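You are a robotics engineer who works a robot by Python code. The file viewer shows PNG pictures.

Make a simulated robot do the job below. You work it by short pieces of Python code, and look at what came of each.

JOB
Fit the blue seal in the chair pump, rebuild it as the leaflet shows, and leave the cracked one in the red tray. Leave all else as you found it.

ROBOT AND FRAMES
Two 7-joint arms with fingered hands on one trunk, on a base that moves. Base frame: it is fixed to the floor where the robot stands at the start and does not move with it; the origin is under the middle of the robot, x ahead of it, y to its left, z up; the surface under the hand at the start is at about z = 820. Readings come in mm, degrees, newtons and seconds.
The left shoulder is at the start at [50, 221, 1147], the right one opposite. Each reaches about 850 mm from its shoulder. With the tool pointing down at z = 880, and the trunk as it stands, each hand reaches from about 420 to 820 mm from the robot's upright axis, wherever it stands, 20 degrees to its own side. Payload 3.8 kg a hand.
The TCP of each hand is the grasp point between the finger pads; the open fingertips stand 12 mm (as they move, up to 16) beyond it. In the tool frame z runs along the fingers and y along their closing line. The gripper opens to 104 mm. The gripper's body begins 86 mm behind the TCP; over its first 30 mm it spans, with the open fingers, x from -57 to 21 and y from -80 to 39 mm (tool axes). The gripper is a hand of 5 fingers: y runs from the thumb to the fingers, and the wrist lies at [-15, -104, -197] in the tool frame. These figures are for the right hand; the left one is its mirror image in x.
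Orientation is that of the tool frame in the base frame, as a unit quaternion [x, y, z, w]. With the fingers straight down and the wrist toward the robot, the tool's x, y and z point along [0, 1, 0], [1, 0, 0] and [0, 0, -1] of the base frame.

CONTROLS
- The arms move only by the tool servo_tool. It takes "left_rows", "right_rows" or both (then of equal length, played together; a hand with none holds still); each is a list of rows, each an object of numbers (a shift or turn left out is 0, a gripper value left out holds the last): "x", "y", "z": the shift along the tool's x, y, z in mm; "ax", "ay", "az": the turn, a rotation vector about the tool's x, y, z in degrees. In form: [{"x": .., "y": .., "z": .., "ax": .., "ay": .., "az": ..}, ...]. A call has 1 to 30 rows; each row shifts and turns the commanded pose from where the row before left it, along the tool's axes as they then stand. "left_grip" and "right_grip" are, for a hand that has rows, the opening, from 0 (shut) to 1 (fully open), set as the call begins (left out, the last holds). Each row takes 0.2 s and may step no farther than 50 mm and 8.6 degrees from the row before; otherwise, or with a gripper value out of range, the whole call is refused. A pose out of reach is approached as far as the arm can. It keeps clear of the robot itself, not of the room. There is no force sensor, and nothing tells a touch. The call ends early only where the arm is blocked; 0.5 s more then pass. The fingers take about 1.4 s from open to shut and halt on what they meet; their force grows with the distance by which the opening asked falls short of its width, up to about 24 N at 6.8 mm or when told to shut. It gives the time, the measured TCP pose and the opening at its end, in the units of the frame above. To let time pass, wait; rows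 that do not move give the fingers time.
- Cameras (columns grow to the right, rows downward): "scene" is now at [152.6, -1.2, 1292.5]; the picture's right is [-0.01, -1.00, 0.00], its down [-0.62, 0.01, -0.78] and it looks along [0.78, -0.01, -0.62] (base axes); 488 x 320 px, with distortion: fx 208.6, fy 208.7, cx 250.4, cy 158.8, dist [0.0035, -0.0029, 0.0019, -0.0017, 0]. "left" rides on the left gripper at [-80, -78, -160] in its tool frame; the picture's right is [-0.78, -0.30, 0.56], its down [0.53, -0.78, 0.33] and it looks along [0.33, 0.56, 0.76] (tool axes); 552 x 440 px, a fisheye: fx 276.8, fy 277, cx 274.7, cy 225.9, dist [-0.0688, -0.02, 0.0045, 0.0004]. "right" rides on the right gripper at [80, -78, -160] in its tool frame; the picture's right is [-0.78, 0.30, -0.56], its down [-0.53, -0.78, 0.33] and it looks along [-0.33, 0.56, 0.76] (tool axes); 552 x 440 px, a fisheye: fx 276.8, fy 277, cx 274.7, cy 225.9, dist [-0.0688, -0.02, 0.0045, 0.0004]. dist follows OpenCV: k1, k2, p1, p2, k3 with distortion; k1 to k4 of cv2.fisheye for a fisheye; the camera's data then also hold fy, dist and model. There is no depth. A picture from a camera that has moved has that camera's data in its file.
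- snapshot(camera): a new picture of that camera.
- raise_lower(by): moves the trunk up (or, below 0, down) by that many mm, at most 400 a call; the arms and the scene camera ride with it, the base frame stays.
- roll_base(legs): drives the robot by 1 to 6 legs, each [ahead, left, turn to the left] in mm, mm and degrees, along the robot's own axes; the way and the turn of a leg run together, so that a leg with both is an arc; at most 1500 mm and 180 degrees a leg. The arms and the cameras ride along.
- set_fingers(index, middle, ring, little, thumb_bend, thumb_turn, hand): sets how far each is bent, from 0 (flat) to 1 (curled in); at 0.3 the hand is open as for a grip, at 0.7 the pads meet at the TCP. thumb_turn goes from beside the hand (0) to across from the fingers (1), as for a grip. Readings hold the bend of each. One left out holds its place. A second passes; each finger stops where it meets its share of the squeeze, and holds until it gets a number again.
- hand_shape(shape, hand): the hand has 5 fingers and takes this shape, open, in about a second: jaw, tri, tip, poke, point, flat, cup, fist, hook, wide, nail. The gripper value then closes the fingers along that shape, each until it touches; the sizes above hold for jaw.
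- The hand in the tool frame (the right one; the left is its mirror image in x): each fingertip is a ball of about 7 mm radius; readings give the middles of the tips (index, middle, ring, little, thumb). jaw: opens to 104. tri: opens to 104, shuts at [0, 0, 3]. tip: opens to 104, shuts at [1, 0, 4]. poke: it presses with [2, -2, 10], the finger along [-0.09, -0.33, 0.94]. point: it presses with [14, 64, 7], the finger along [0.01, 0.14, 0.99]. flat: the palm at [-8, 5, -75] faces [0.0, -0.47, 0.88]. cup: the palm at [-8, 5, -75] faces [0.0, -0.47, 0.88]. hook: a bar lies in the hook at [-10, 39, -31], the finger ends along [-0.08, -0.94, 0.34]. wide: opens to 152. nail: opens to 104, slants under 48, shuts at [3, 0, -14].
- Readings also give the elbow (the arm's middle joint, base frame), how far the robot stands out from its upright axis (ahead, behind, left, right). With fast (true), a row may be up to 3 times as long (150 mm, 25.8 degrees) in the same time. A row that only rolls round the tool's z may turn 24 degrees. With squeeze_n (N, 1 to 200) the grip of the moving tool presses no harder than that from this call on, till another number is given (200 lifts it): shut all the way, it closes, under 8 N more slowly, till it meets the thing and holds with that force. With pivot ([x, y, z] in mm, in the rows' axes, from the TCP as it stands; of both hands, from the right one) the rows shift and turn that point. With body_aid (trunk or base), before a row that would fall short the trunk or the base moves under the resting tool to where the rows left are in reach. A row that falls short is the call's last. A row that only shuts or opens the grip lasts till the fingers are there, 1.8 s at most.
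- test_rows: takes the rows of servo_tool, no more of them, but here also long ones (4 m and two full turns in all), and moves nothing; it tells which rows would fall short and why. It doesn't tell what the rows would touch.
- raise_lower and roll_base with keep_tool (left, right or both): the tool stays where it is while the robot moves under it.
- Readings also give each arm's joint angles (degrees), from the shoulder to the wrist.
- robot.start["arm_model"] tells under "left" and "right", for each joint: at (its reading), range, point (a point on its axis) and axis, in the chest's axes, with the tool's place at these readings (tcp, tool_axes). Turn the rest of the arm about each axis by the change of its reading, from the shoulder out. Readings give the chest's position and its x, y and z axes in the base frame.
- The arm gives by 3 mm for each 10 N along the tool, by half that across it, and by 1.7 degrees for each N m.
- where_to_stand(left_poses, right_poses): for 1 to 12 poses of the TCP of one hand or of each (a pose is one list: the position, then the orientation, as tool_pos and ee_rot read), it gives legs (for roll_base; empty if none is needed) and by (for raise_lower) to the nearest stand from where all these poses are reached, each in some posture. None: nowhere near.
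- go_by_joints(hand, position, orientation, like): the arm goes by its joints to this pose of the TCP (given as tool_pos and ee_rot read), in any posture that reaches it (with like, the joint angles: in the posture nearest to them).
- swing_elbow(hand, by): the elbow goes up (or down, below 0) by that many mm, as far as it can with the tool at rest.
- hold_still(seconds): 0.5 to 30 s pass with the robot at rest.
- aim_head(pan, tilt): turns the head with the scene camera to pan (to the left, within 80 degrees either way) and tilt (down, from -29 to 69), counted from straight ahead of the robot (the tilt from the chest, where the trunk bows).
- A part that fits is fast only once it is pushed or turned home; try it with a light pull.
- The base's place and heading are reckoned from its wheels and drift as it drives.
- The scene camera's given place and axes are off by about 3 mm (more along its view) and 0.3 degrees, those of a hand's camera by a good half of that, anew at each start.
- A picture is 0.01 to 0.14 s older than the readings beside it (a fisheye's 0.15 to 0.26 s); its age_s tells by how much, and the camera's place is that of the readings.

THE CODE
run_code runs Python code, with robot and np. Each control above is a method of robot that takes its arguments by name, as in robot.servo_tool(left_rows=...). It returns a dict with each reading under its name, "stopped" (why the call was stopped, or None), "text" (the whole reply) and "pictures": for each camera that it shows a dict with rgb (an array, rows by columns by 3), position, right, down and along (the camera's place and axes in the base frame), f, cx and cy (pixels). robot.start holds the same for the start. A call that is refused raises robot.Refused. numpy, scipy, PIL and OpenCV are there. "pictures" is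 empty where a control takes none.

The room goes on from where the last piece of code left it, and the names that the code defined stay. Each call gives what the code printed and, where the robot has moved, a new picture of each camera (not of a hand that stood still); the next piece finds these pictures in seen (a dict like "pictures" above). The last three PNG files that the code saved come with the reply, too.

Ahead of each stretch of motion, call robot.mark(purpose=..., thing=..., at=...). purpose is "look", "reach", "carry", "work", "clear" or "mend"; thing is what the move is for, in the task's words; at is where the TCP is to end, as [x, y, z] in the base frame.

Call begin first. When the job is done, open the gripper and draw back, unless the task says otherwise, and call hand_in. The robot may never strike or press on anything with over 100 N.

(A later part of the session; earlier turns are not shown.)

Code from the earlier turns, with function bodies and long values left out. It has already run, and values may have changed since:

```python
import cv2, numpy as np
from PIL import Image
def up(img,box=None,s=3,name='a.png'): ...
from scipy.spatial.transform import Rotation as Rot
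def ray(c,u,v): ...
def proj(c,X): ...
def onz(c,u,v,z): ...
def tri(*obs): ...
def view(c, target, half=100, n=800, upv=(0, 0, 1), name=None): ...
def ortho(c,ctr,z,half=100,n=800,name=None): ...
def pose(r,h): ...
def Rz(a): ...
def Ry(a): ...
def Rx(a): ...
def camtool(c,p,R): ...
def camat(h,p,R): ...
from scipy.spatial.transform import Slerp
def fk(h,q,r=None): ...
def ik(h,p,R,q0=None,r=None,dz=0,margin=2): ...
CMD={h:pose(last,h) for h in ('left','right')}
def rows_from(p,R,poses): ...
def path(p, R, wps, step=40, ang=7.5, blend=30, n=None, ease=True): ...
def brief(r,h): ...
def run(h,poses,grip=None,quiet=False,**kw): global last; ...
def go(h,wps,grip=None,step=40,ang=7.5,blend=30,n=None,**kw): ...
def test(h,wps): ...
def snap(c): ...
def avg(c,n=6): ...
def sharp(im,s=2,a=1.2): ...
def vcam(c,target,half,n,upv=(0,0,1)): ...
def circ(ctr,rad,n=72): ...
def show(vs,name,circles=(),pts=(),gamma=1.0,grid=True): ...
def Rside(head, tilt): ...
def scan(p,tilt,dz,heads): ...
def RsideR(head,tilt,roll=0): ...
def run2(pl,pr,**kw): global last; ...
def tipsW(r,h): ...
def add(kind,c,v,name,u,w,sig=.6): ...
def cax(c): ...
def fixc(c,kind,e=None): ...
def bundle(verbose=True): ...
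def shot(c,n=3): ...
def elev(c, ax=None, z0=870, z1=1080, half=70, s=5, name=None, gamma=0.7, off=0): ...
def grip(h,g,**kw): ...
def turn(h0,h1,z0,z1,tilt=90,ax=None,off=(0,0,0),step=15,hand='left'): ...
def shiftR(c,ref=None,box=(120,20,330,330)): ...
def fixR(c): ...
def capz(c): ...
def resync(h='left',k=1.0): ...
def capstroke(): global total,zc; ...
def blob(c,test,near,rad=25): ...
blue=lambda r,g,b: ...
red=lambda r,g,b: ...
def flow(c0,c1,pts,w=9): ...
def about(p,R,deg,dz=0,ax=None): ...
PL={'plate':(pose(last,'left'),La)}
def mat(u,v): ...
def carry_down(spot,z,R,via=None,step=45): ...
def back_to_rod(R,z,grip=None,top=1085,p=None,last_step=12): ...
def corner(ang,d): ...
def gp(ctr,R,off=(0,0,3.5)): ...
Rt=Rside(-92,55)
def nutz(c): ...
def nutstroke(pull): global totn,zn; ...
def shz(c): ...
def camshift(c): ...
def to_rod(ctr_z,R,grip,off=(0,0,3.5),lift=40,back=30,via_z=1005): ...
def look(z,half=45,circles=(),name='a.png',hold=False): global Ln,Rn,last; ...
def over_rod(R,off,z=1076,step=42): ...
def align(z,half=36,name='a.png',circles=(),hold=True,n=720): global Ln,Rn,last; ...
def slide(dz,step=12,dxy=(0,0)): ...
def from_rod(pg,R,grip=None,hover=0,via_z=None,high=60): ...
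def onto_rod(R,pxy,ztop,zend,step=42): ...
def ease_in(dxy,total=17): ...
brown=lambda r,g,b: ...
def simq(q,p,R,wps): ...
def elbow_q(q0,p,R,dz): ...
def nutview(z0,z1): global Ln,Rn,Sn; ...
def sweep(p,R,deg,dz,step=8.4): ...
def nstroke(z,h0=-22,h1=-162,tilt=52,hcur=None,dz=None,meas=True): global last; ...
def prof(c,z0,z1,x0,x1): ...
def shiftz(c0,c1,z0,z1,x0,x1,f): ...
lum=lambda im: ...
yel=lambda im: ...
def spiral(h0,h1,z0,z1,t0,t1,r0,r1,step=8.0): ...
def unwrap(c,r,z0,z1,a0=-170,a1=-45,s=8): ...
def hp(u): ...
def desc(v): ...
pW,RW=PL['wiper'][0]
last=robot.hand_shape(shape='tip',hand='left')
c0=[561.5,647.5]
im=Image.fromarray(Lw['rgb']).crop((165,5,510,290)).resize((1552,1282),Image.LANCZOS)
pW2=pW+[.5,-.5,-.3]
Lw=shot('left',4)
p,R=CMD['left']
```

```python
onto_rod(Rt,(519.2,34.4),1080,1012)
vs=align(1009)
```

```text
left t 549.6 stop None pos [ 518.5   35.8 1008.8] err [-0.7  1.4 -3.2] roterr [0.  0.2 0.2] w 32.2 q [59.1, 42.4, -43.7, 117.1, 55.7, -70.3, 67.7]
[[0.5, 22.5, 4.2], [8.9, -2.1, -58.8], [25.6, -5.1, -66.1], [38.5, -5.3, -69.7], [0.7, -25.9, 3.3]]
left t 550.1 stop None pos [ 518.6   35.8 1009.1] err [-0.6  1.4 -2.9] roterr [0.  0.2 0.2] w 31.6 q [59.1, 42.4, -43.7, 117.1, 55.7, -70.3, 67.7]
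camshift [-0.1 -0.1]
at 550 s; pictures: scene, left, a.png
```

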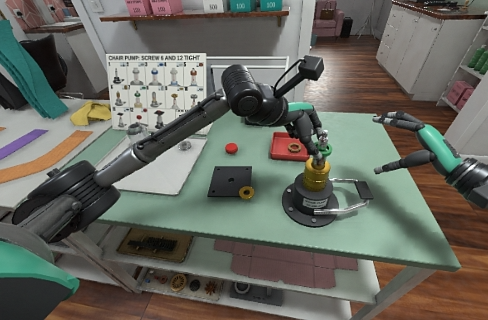

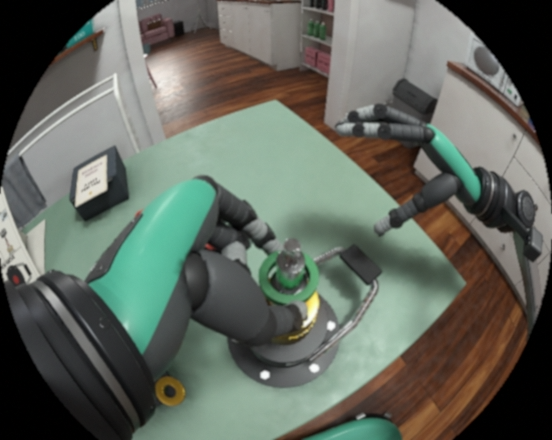

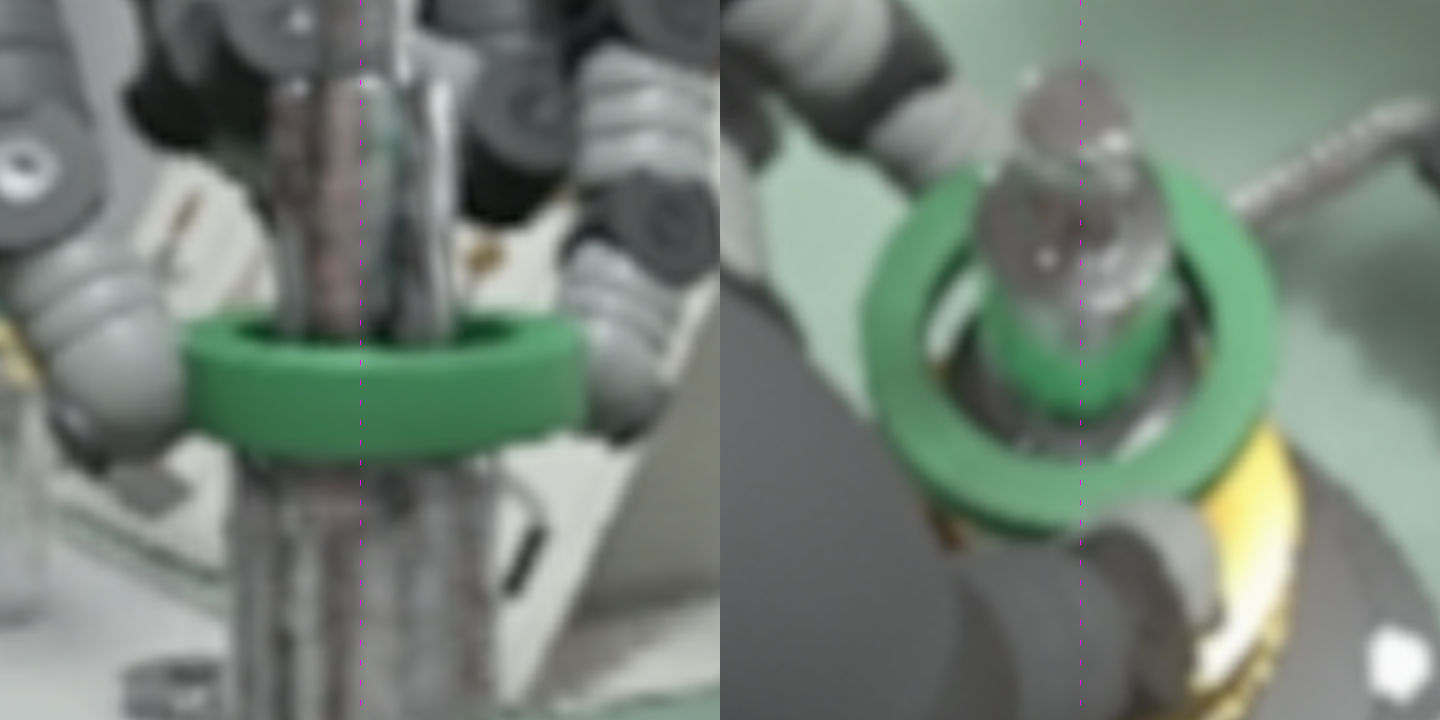

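```python
ease_in((-2.3,.35),15)
vs=align(992,hold=False)
```

```text
left t 551.5 stop None pos [517.8  36.7 996.4] err [ 0.9  2.  -0.6] roterr [-0.1 -0.1 -0. ] w 29.6 q [57.1, 43.2, -43.9, 118.1, 54.3, -68.7, 67.9]
[[0.1, 19.1, 2.9], [8.9, -2.1, -58.8], [25.6, -5.1, -66.1], [38.5, -5.3, -69.7], [0.9, -22.5, 3.2]]
camshift [0.3 0. ]
at 554 s; pictures: scene, left, a.png
```

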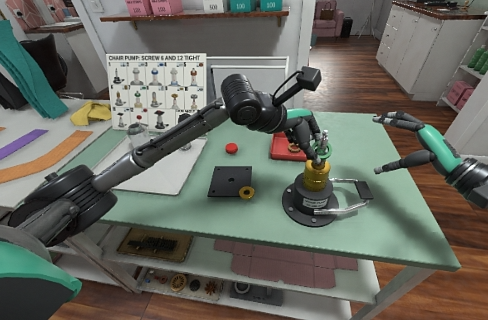

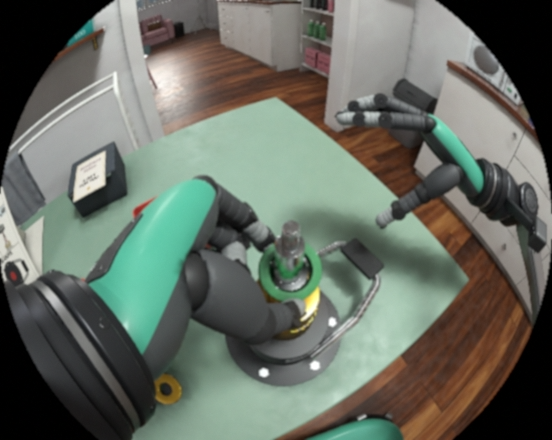

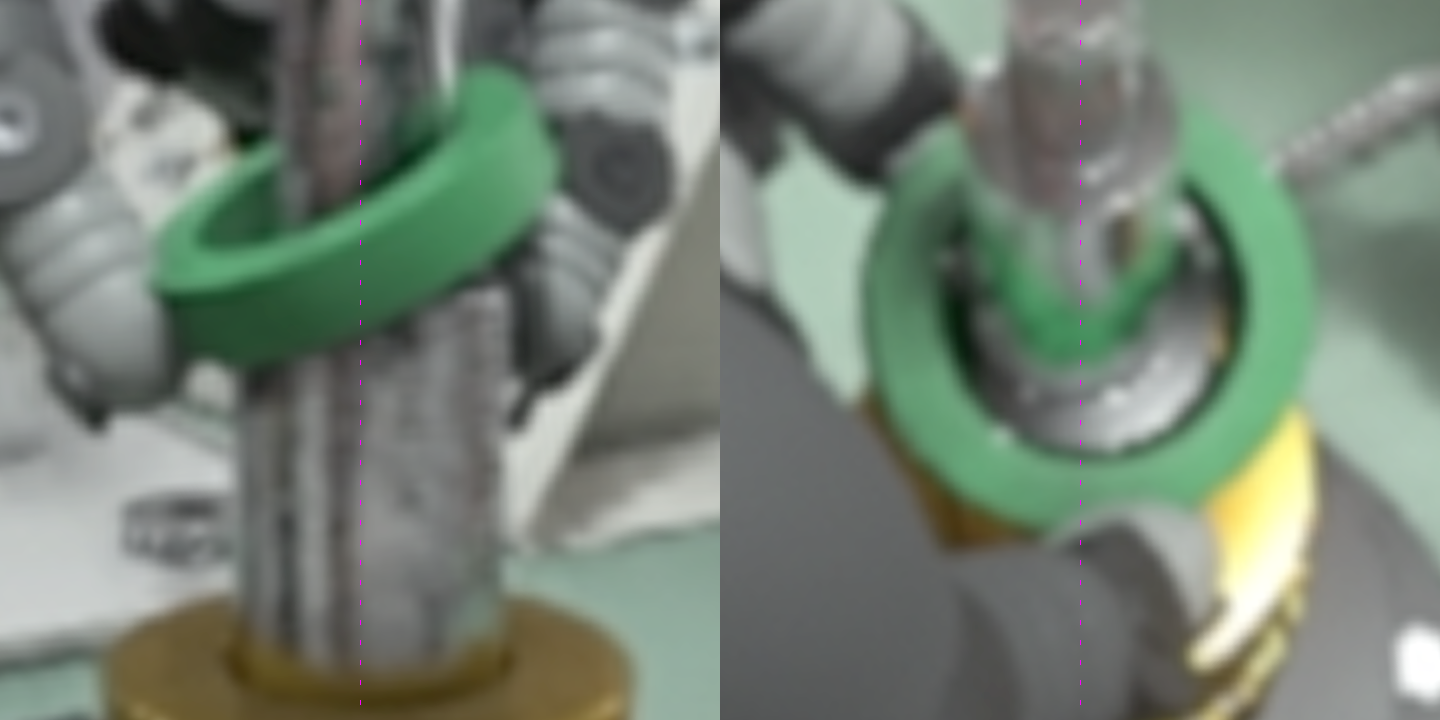

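```python
robot.mark(purpose="mend",thing="green ring",at=[float(v) for v in CMD['left'][0]])
grip('left',.5)
vs=align(985,half=42)
```

```text
left t 555.8 stop None pos [516.8  35.5 994.8] err [-0.1  0.8 -2.2] roterr [0.1 0.3 0.1] w 51.7 q [57.1, 43.0, -44.1, 117.9, 54.2, -68.8, 67.9]
 tips [[-1.8, 31.8, 4.0], [9.8, -3.4, -47.1], [25.0, -6.6, -56.9], [36.1, -7.8, -62.3], [-0.1, -33.8, 3.3]] [0.5, 0.93, 0.96, 0.96, 0.5, 1.0]
 tipsW [[548.4, 30.7, 992.4], [514.7, 70.6, 1027.8], [482.9, 34.6, 992.3]]
left t 556.3 stop None pos [516.8  35.5 994.8] err [-0.1  0.8 -2.2] roterr [0.1 0.3 0.1] w 51.7 q [57.1, 43.0, -44.1, 117.9, 54.2, -68.8, 67.9]
camshift [0. 0.]
at 556 s; pictures: scene, left, a.png
```

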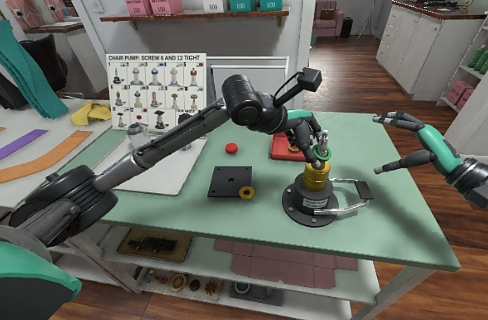

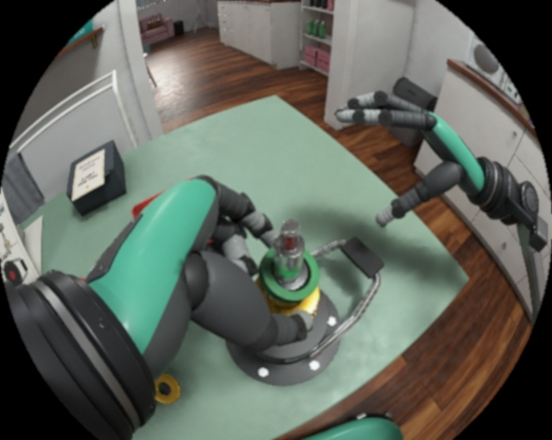

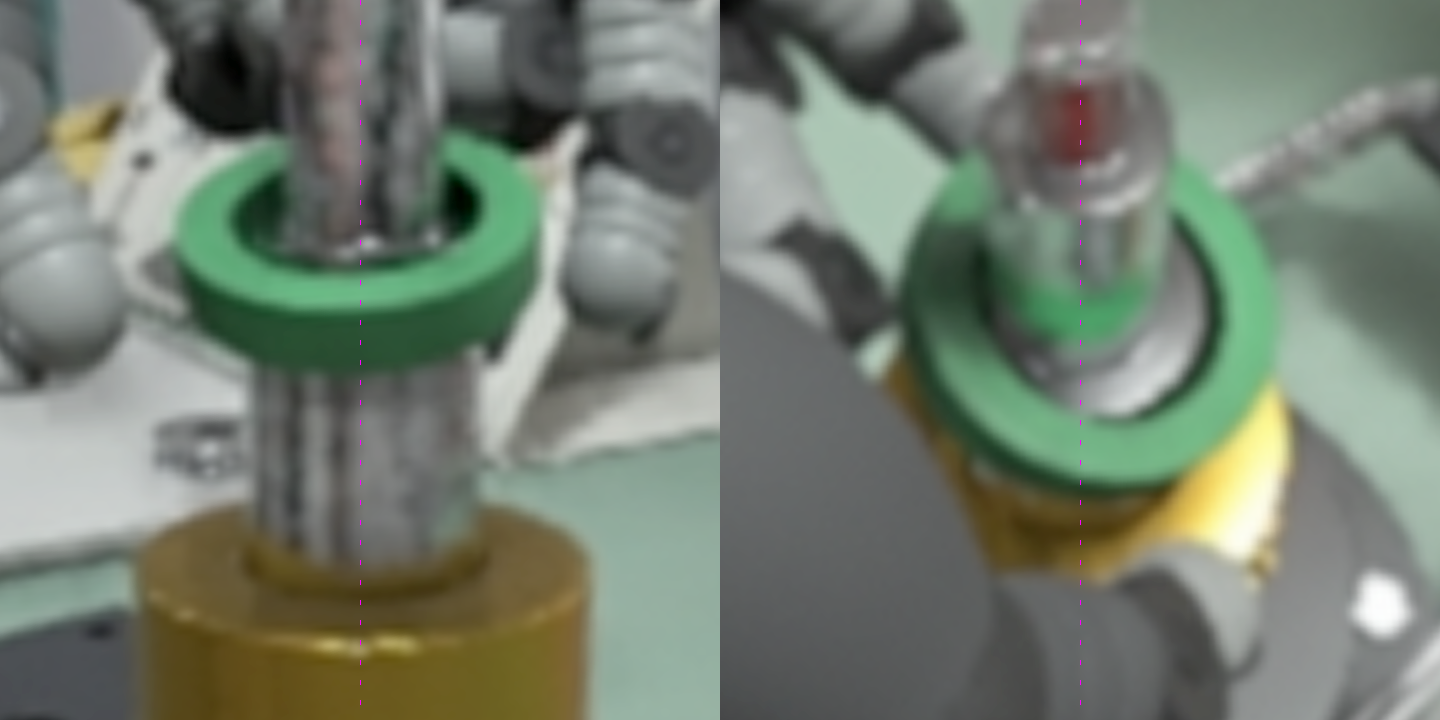

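```python
from scipy.optimize import least_squares
def fitring(views,pts,x0,rad=None):
    def cir(x,n=360):
        nrm=np.array([x[3],x[4],1.]); nrm/=np.linalg.norm(nrm); a=np.cross(nrm,[0,1,0]); a/=np.linalg.norm(a); b=np.cross(nrm,a); t=np.linspace(0,2*np.pi,n)
        return x[:3]+(rad or x[5])*(np.outer(np.cos(t),a)+np.outer(np.sin(t),b))
    def res(x):
        out=[]
        for v,P in zip(views,pts):
            u=proj(v,cir(x,1440)); out+= [np.min(np.linalg.norm(u-p,axis=1)) for p in np.array(P,float)]
        return np.array(out)
    s=least_squares(res,np.array(x0,float),diff_step=1e-4,x_scale=[1,1,1,.05,.05,1][:len(x0)]); return s.x,np.sqrt(np.mean(s.fun**2)),cir(s.x,60)
P0=[(177,235),(200,185),(275,137),(455,130),(520,160),(541,205),(520,255),(450,297),(350,310),(250,298),(195,268)]
P1=[(x-720,y) for x,y in [(1280,320),(1250,420),(1190,468),(1120,483),(1030,460),(960,400),(915,320),(912,250),(960,165),(1180,155),(1250,230)]]
x,rms,C=fitring(vs,[P0,P1],[517,29,1002,-.15,-.28,21]); print(x.round(2),rms,'low dir',np.degrees(np.arctan2(x[4],x[3])),'tilt',np.degrees(np.arctan(np.hypot(x[3],x[4]))))
show(vs,'a.png',pts=list(C[::2]),gamma=.8)
```

```text
[ 516.8   29.1 1003.    -0.2   -0.3   21. ] 2.6621868046828943 low dir -119.4588634568526 tilt 20.37656053349488
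at 556 s; pictures: a.png
```

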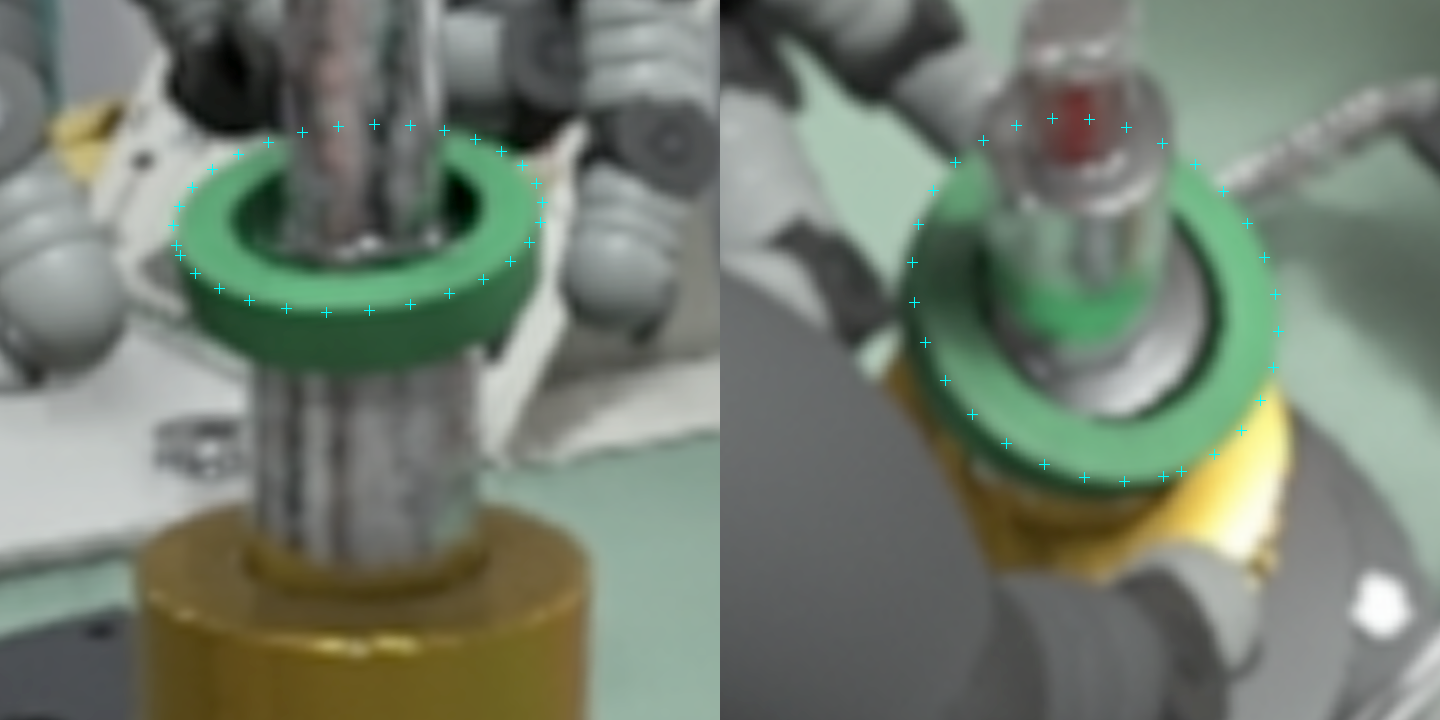

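```python
cR=np.array([517.5,30.3,999.9]); offR=(0,-1,3.7)
R1_=Rside(-119.5,63)
robot.mark(purpose="mend",thing="green ring",at=[float(v) for v in gp(cR,R1_,offR)])
go('left',[(gp(cR,R1_,offR),R1_)],ang=7)
grip('left',0,squeeze_n=10)
vs=align(998,half=42,hold=False)
```

```text
left t 557.8 stop None pos [ 519.9   32.3 1000.1] err [ 0.7  1.  -3.1] roterr [0.1 0.3 0.5] w 51.5 q [65.1, 37.8, -45.4, 103.2, 75.6, -72.4, 30.7]
left t 559.3 stop None pos [ 519.5   32.2 1000.2] err [ 0.3  0.9 -3. ] roterr [-0.1  0.2  0.6] w 36.2 q [65.0, 37.9, -45.3, 103.3, 75.5, -72.4, 30.9]
 tips [[-0.7, 24.6, 3.9], [9.5, -3.2, -52.5], [25.1, -6.7, -60.3], [36.1, -7.3, -66.6], [-0.3, -27.4, 3.2]] [0.57, 0.96, 0.98, 0.99, 0.55, 1.0]
 tipsW [[539.9, 18.2, 997.0], [532.5, 62.1, 1042.6], [494.7, 44.0, 997.6]]
camshift [0.1 0.1]
at 559 s; pictures: scene, left, a.png
```

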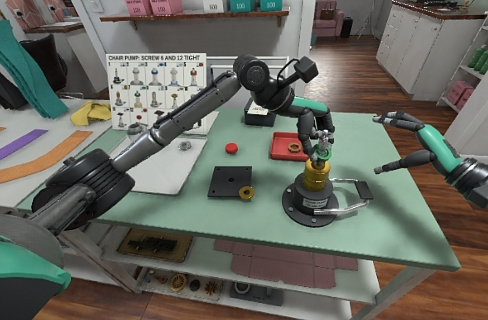

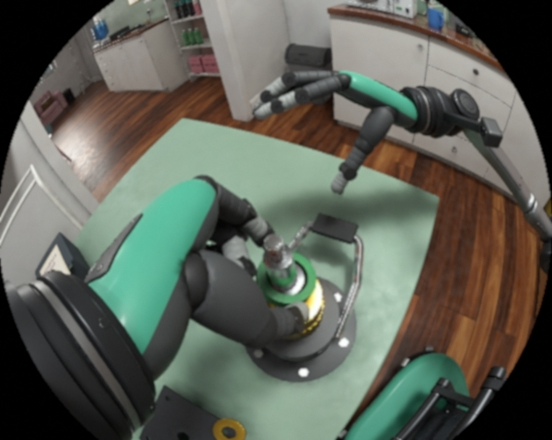

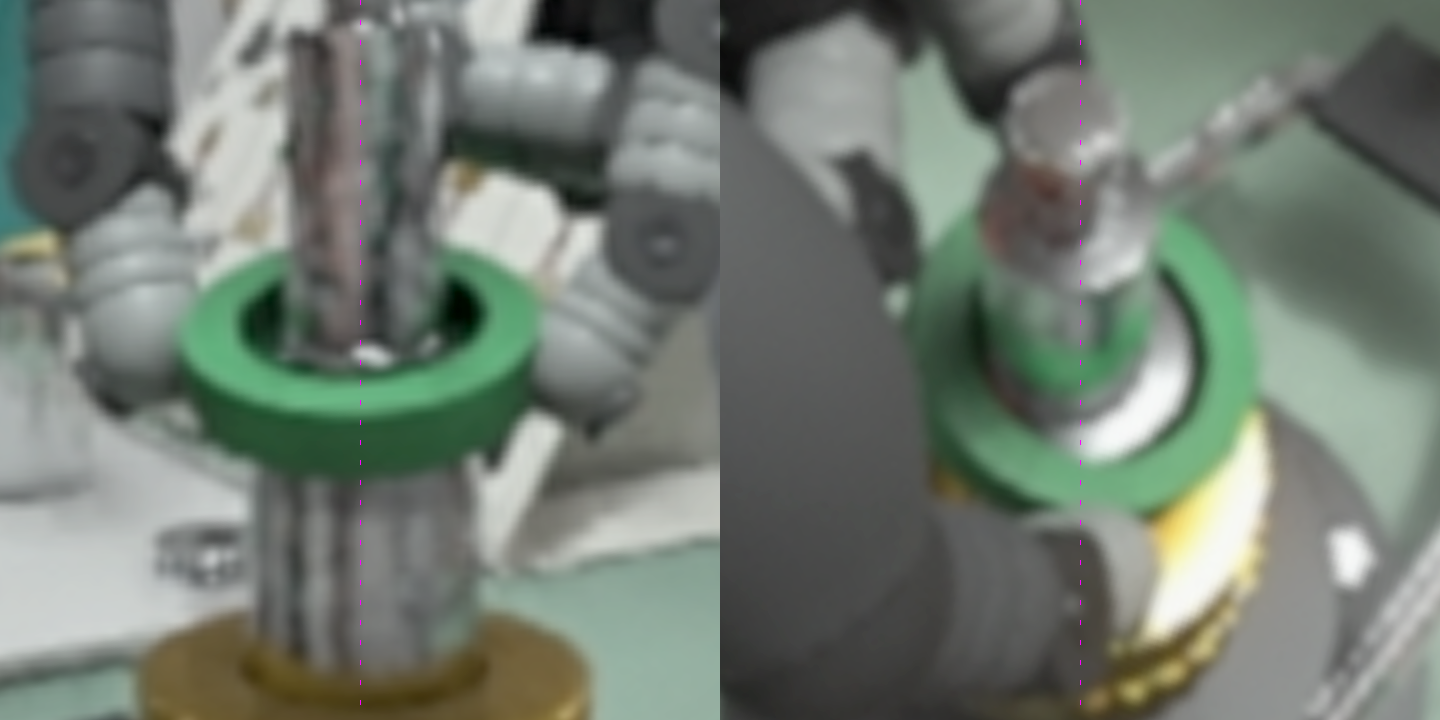

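```python
c2_=np.array([517.8,31.1,1004.2]); ps=[]
for t in (.15,.45,.8,1):
    R=Rside(-119.5,63-19*t); ps.append((gp(cR+(c2_-cR)*min(1,t*1.2),R,offR),R))
run('left',ps); print(last['left_fingertips'])
vs=align(1002,half=36,hold=True)
```

```text
left t 560.5 stop None pos [ 520.1   32.3 1004.5] err [ 0.1 -0.6 -2.3] roterr [0.  0.3 0.1] w 36.0 q [57.6, 38.2, -38.9, 97.2, 91.0, -66.4, 25.2]
[[-0.7, 24.6, 3.9], [8.9, -1.9, -57.8], [25.3, -4.2, -64.8], [36.8, -4.8, -71.4], [-0.3, -27.4, 3.2]]
left t 561.0 stop None pos [ 520.1   32.2 1004.7] err [ 0.1 -0.7 -2.1] roterr [0.  0.3 0.1] w 36.0 q [57.6, 38.2, -38.9, 97.2, 91.0, -66.4, 25.3]
camshift [0.1 0. ]
at 561 s; pictures: scene, left, a.png
```

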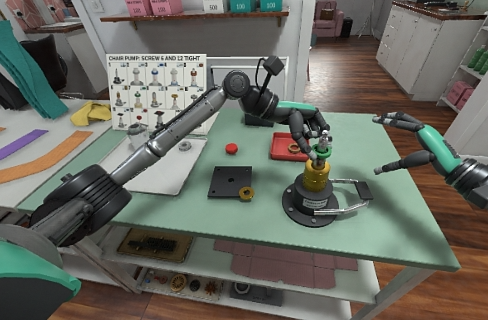

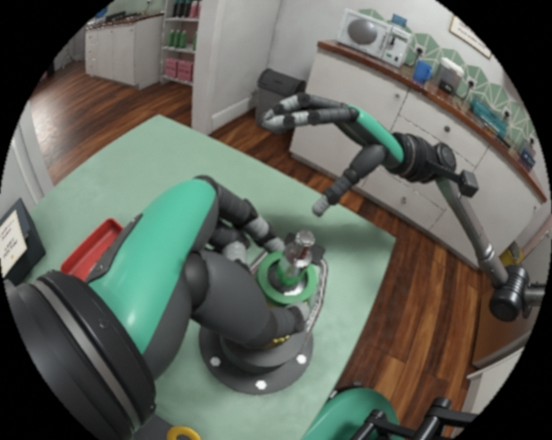

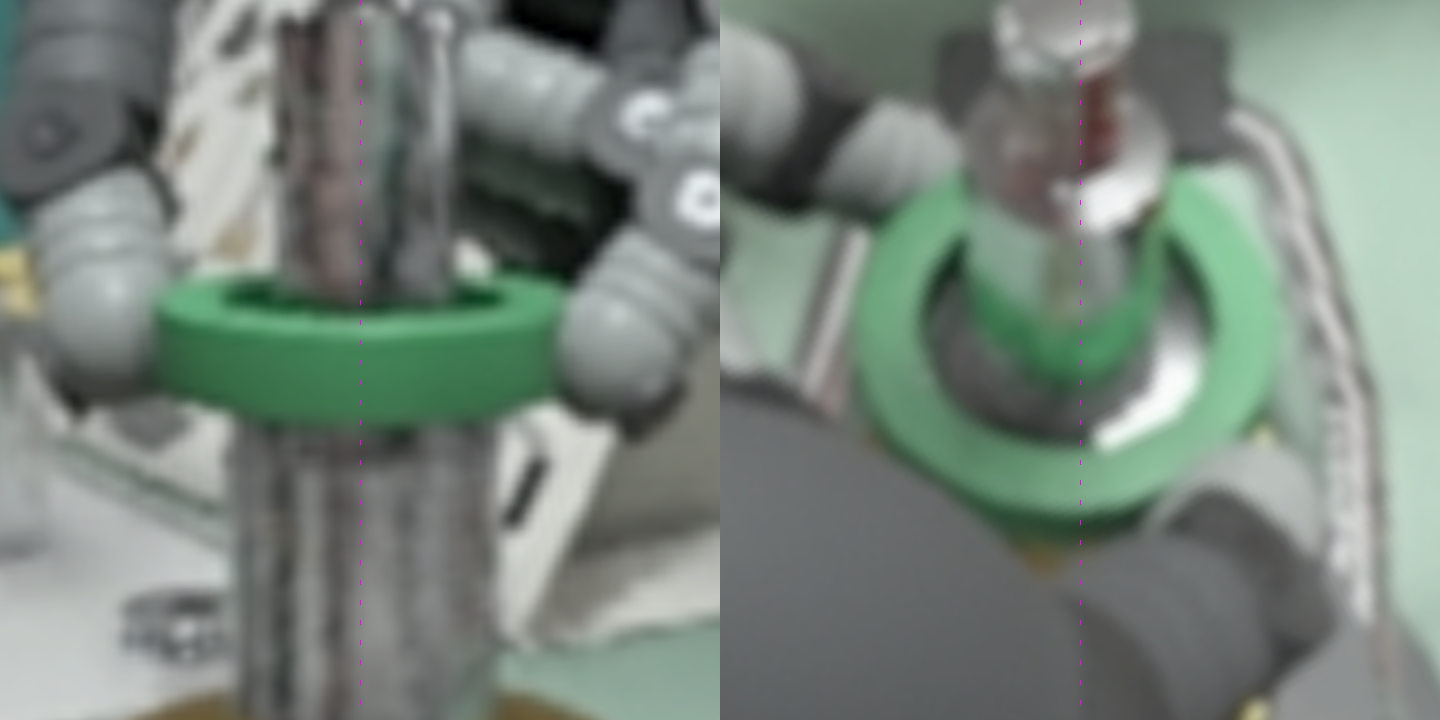

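```python
p,R=CMD['left']
robot.mark(purpose="carry",thing="green ring",at=[float(v) for v in p+[0,0,-37]])
run('left',[(p+[0,0,-d],R) for d in (1.5,4,8,15,24,31,35,37)]); print(last['left_fingertips'])
vs=align(966,half=42,hold=False)
```

```text
left t 562.7 stop None pos [520.6  35.3 971.1] err [0.6 2.4 1.3] roterr [-0.2  0.   0.3] w 35.8 q [53.7, 38.3, -39.3, 96.6, 90.2, -63.6, 21.8]
[[-0.9, 22.7, 4.3], [8.9, -1.9, -57.8], [24.4, -4.0, -65.7], [36.8, -4.8, -71.4], [-0.6, -27.6, 3.6]]
camshift [0.1 0. ]
at 563 s; pictures: scene, left, a.png
```

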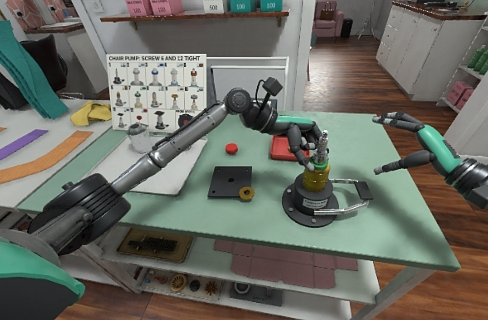

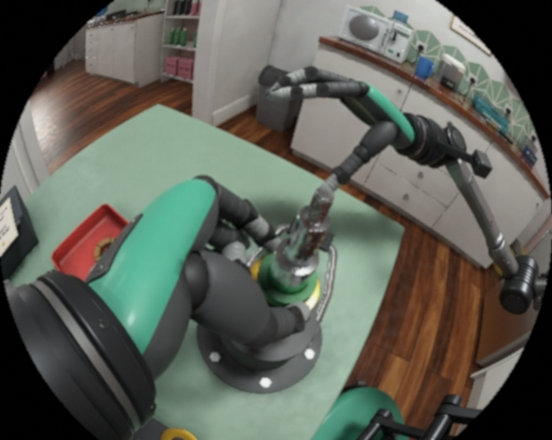

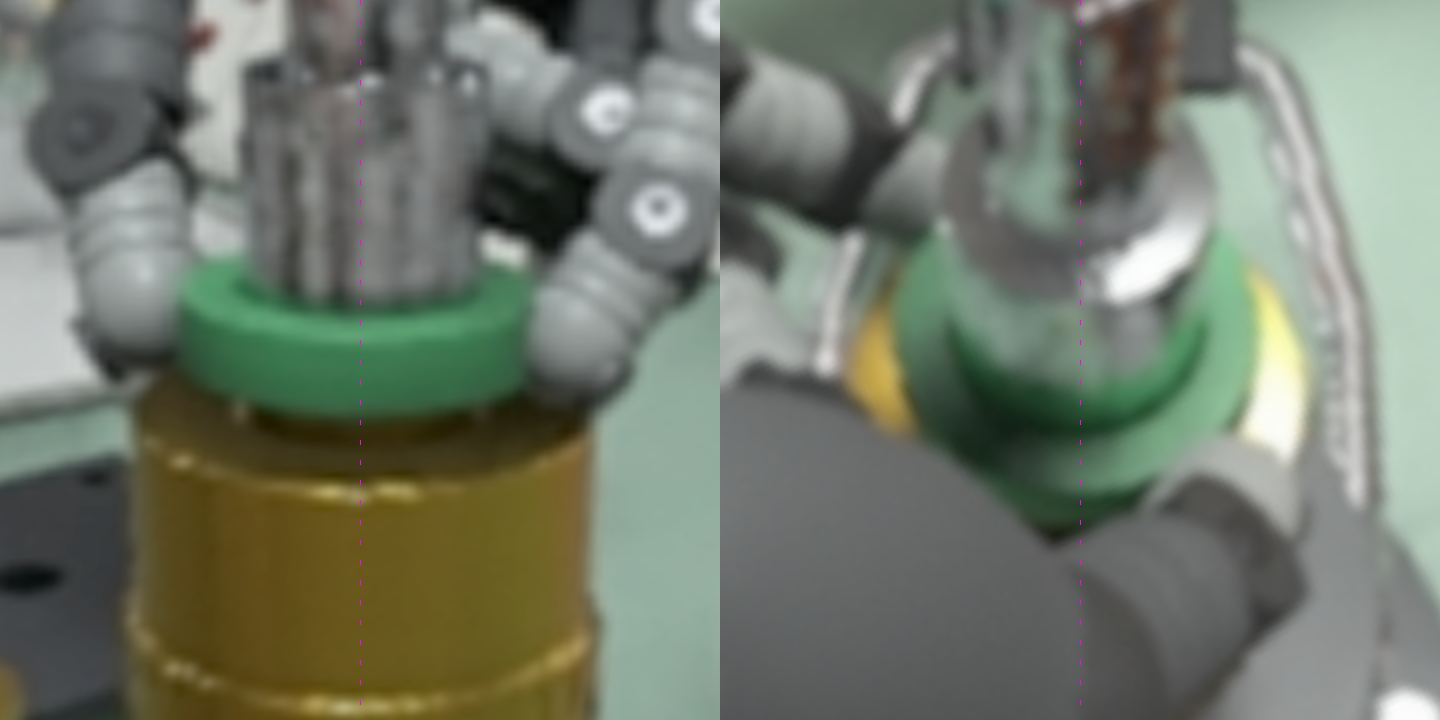

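```python
robot.mark(purpose="clear",thing="green ring",at=[float(v) for v in CMD['left'][0]])
run('left',[CMD['left']],grip=.66)
vs=align(964,half=42,hold=False)
pS,RS=PL['sleeve'][0]; hd=RS.apply([0,0,1.]); hd[2]=0; hd/=np.linalg.norm(hd)
p,R=CMD['left']; h0=R.apply([0,0,1.]); h0[2]=0; h0/=np.linalg.norm(h0)
preS=pS-hd*68+[0,0,40]
wps=[(p-h0*62+[0,0,24],R),([520,420,1020],Slerp([0,1],Rot.concatenate([R,RS]))(.6)),(preS+[0,-25,50],RS),(preS,RS)]
print(preS,simq(np.array(last['left_joint angles']),p,R,wps),simq(np.array(last['left_joint angles']),p,R,wps+[(pS,RS)]))
```

```text
left t 564.4 stop None pos [519.6  35.6 968.1] err [-0.4  2.7 -1.7] roterr [0.  0.3 0.1] w 70.0 q [53.6, 38.2, -39.5, 96.4, 90.1, -63.7, 21.7]
camshift [0.1 0.1]
[501.9 689.2 928.3] [ -2.  65.  29.  68.  85. -45.  29.] [ 39.  84. -49.  65. 118. -19.  30.]
at 564 s; pictures: scene, left, a.png
```

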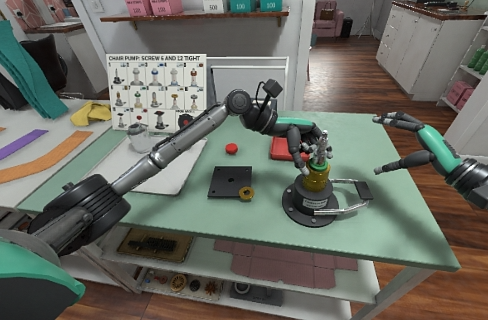

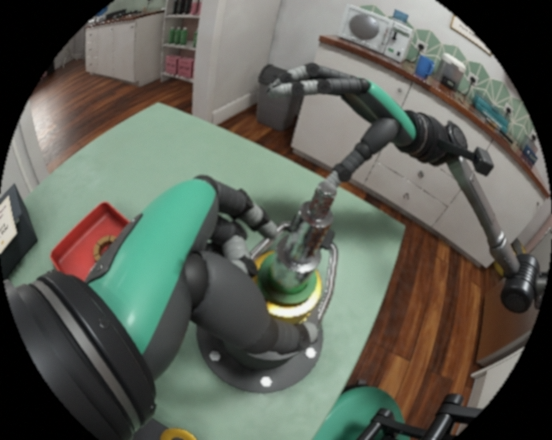

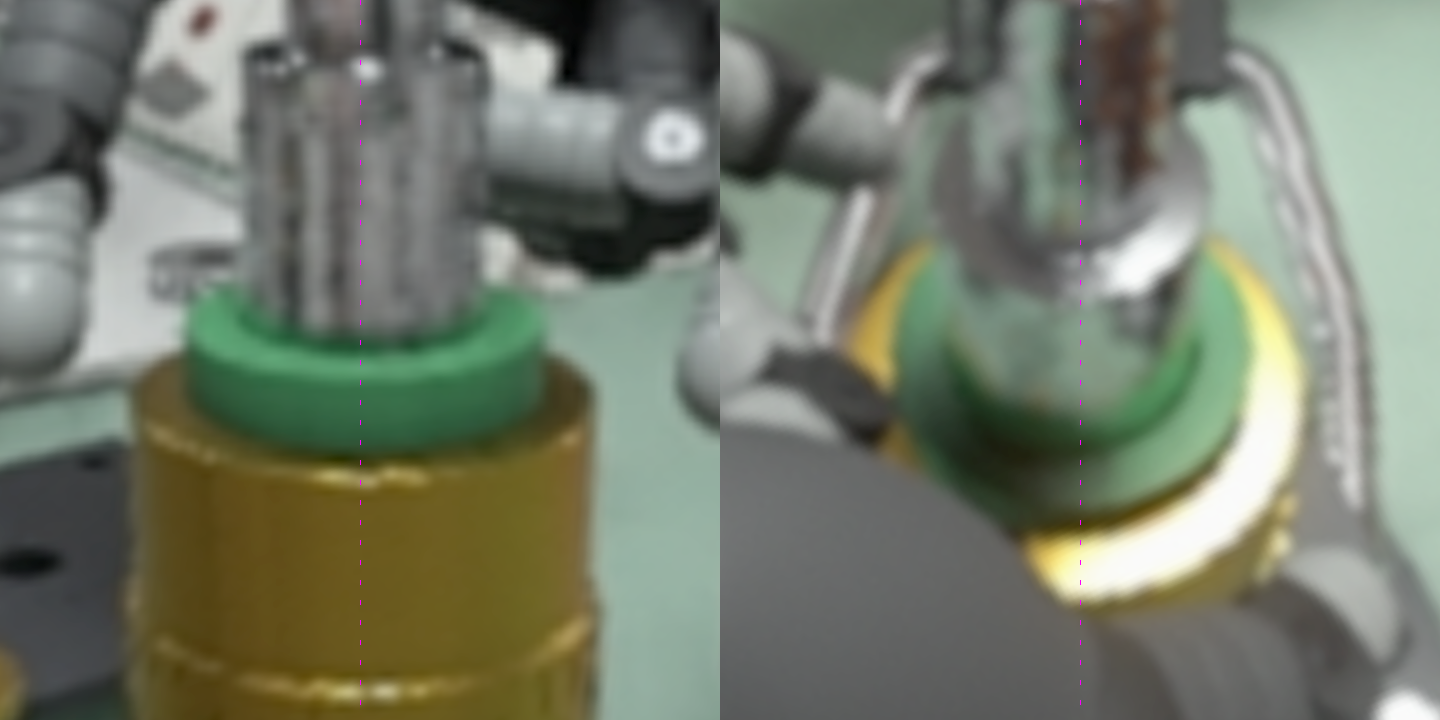

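```python
RS=Rside(-42,45); cS=np.array([560.0,648.9]); pS=gp([*cS,885.8],RS)
print(gp([0,0,0],PL['sleeve'][0][1]), PL['sleeve'][0][0]-gp([0,0,0],PL['sleeve'][0][1]))
p,R=CMD['left']
print(simq(np.array(last['left_joint angles']),p,R,[(p-h0*62+[0,0,28],R),([555,370,1030],Slerp([0,1],Rot.concatenate([R,RS]))(.6)),(pS+[0,-60,110],RS),(pS+[0,0,68],RS),(pS,RS)]))
robot.mark(purpose="reach",thing="chrome sleeve",at=[float(v) for v in pS])
from_rod(pS,RS,hover=68,via_z=1030,high=110)
last=robot.hand_shape(shape='tri',hand='left')
Lw=shot('left',4)
show([vcam(Lw,[*cS,890],75,700),vcam(shot('scene',4),[*cS,890],75,700)],'a.png',circles=[([*cS,921],19),([*cS,824],33),([*cS,903],33)],gamma=.8)
```

```text
[-2.   1.4  2.5] [559.6 648.8 885.8]
[ 27.  75. -22.  57. 116. -32.  14.]
left t 568.6 stop None pos [555.3 651.6 953.4] err [-2.9  1.  -2.9] roterr [-0.1  0.2 -0.1] w 69.7 q [32.0, 84.8, -29.5, 62.8, 119.0, -33.2, 20.9]
at 570 s; pictures: scene, left, a.png
```

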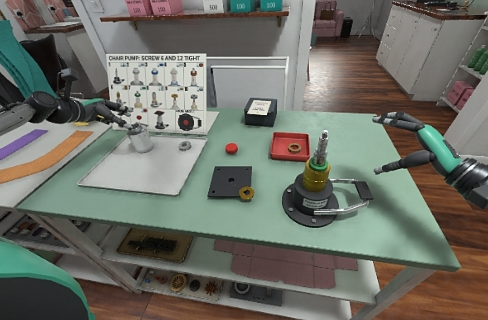

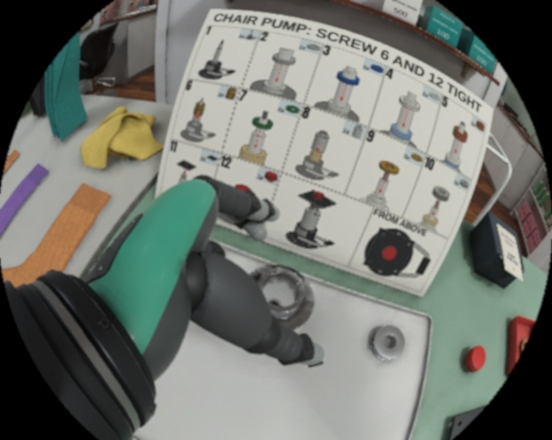

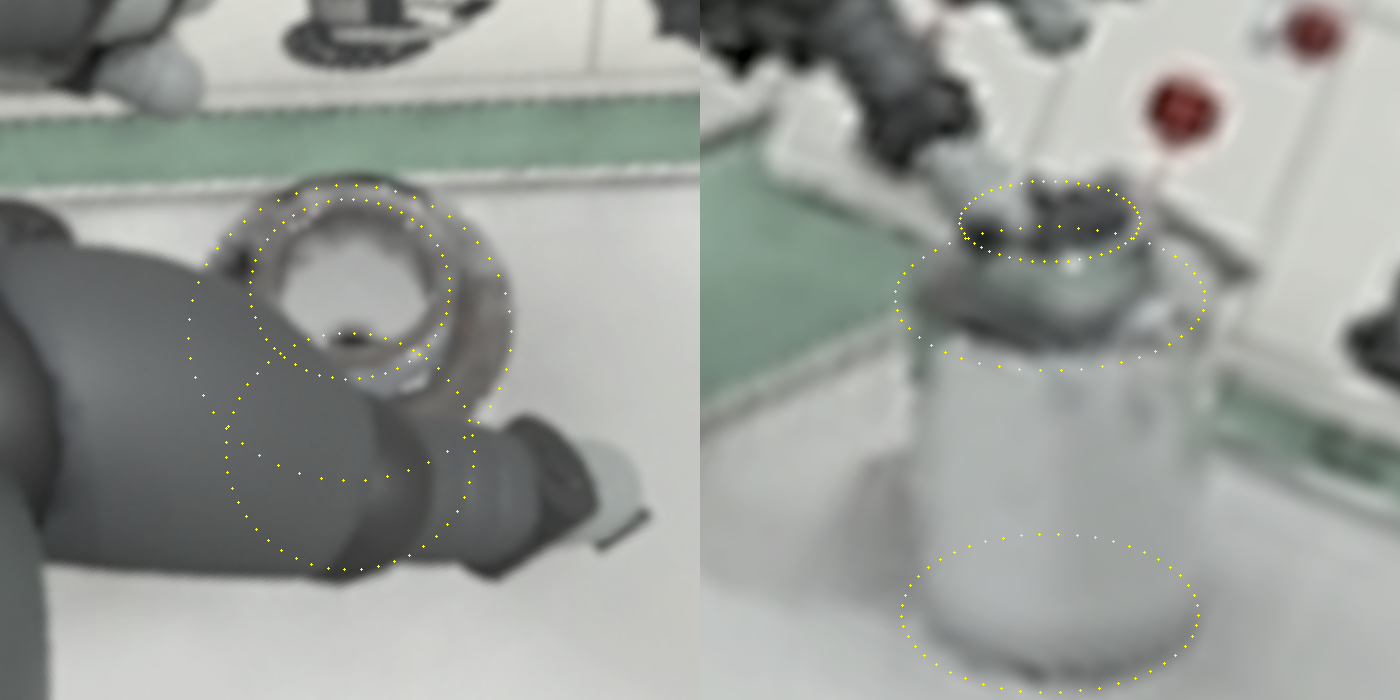

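```python
pS=pS+[.8,.2,0]
go('left',[(pS,RS)],grip=.92,step=20)
grip('left',0,squeeze_n=20)
Lw=shot('left',4)
show([vcam(Lw,[*cS,890],75,700),vcam(shot('scene',4),[*cS,890],75,700)],'a.png',circles=[([*cS,921],19),([*cS,824],33),([*cS,903],33)],gamma=.8)
```

```text
left t 570.9 stop None pos [556.4 652.  885.1] err [-2.6  1.2 -3.2] roterr [-0.1  0.2 -0.1] w 95.7 q [29.7, 76.6, -28.2, 56.4, 120.7, -30.7, 12.0]
left t 573.2 stop None pos [556.5 651.8 885.2] err [-2.5  1.  -3.1] roterr [-0.1  0.2 -0.1] w 67.4 q [29.7, 76.7, -28.3, 56.5, 120.7, -30.6, 12.2]
 tips [[-8.8, 30.4, 3.9], [9.2, 30.8, 3.7], [25.1, -6.7, -62.2], [36.1, -6.4, -67.2], [0.1, -41.9, 5.4]] [0.52, 0.52, 0.99, 1.0, 0.36, 0.99]
 tipsW [[583.5, 668.4, 888.5], [574.2, 677.2, 876.0], [531.2, 618.2, 881.5]]
at 573 s; pictures: scene, left, a.png
```

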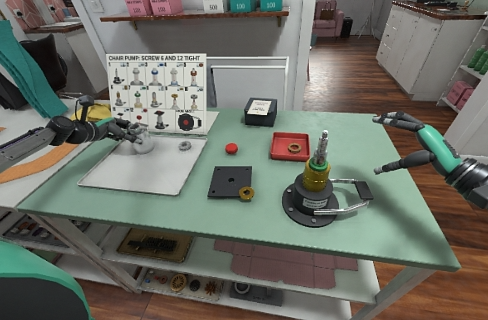

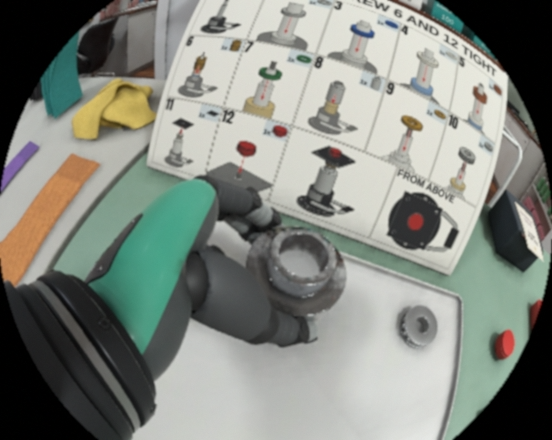

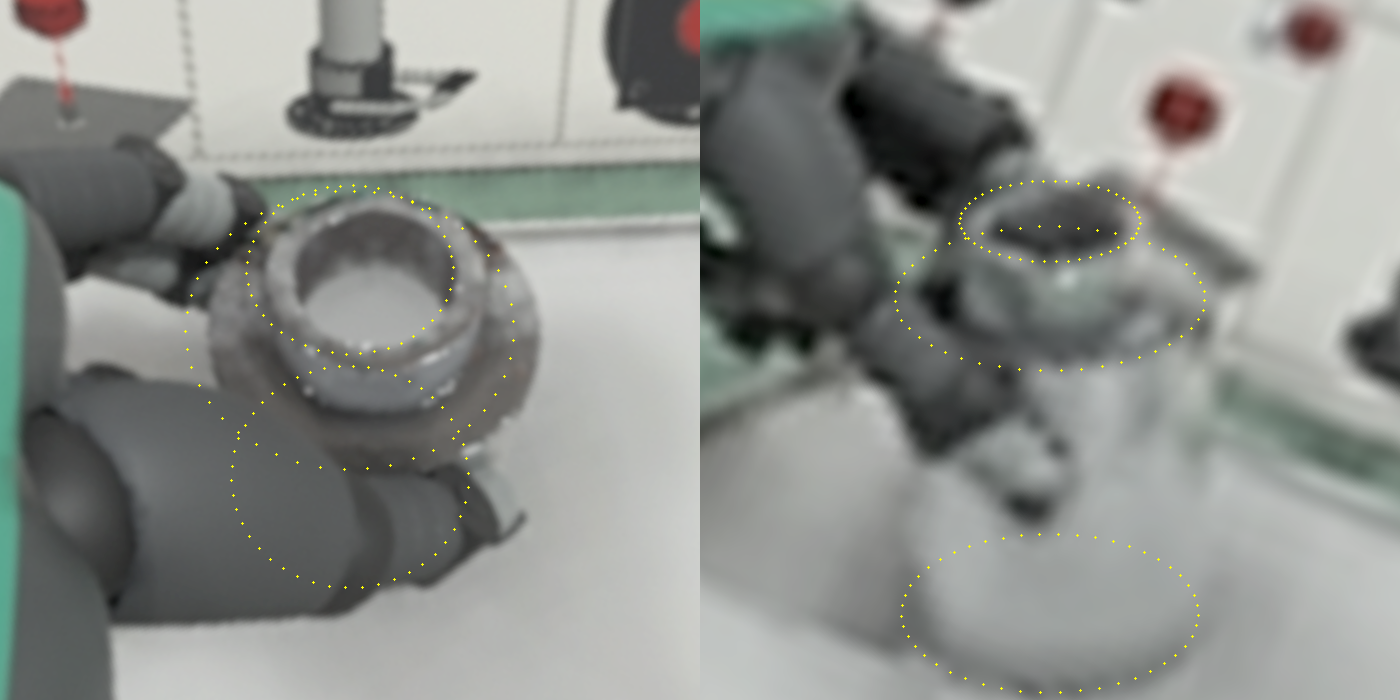

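```python
robot.mark(purpose="carry",thing="chrome sleeve",at=[523.5,38.5,961])
L0_=Lw
p,R=CMD['left']; run('left',[(p+[0,0,d],R) for d in (3,10,22,36)]); print(last['left_fingertips'])
Lw=shot('left',4)
Image.fromarray(np.hstack([L0_['rgb'][160:380,180:400],Lw['rgb'][160:380,180:400]])).resize((1320,660),Image.BICUBIC).save('a.png')
elev(shot('scene',5),ax=cS,z0=815,z1=975,half=60,s=5,name='b.png');
```

```text
left t 574.4 stop None pos [557.2 651.8 922.7] err [-1.8  1.  -1.6] roterr [-0.2  0.1  0.2] w 64.2 q [30.9, 80.7, -28.5, 59.9, 118.5, -32.1, 17.7]
[[-9.1, 30.4, 4.6], [9.2, 30.8, 3.7], [24.4, -4.9, -66.3], [37.5, -5.3, -70.1], [-0.1, -41.9, 3.7]]
at 574 s; pictures: scene, left, a.png, b.png
```

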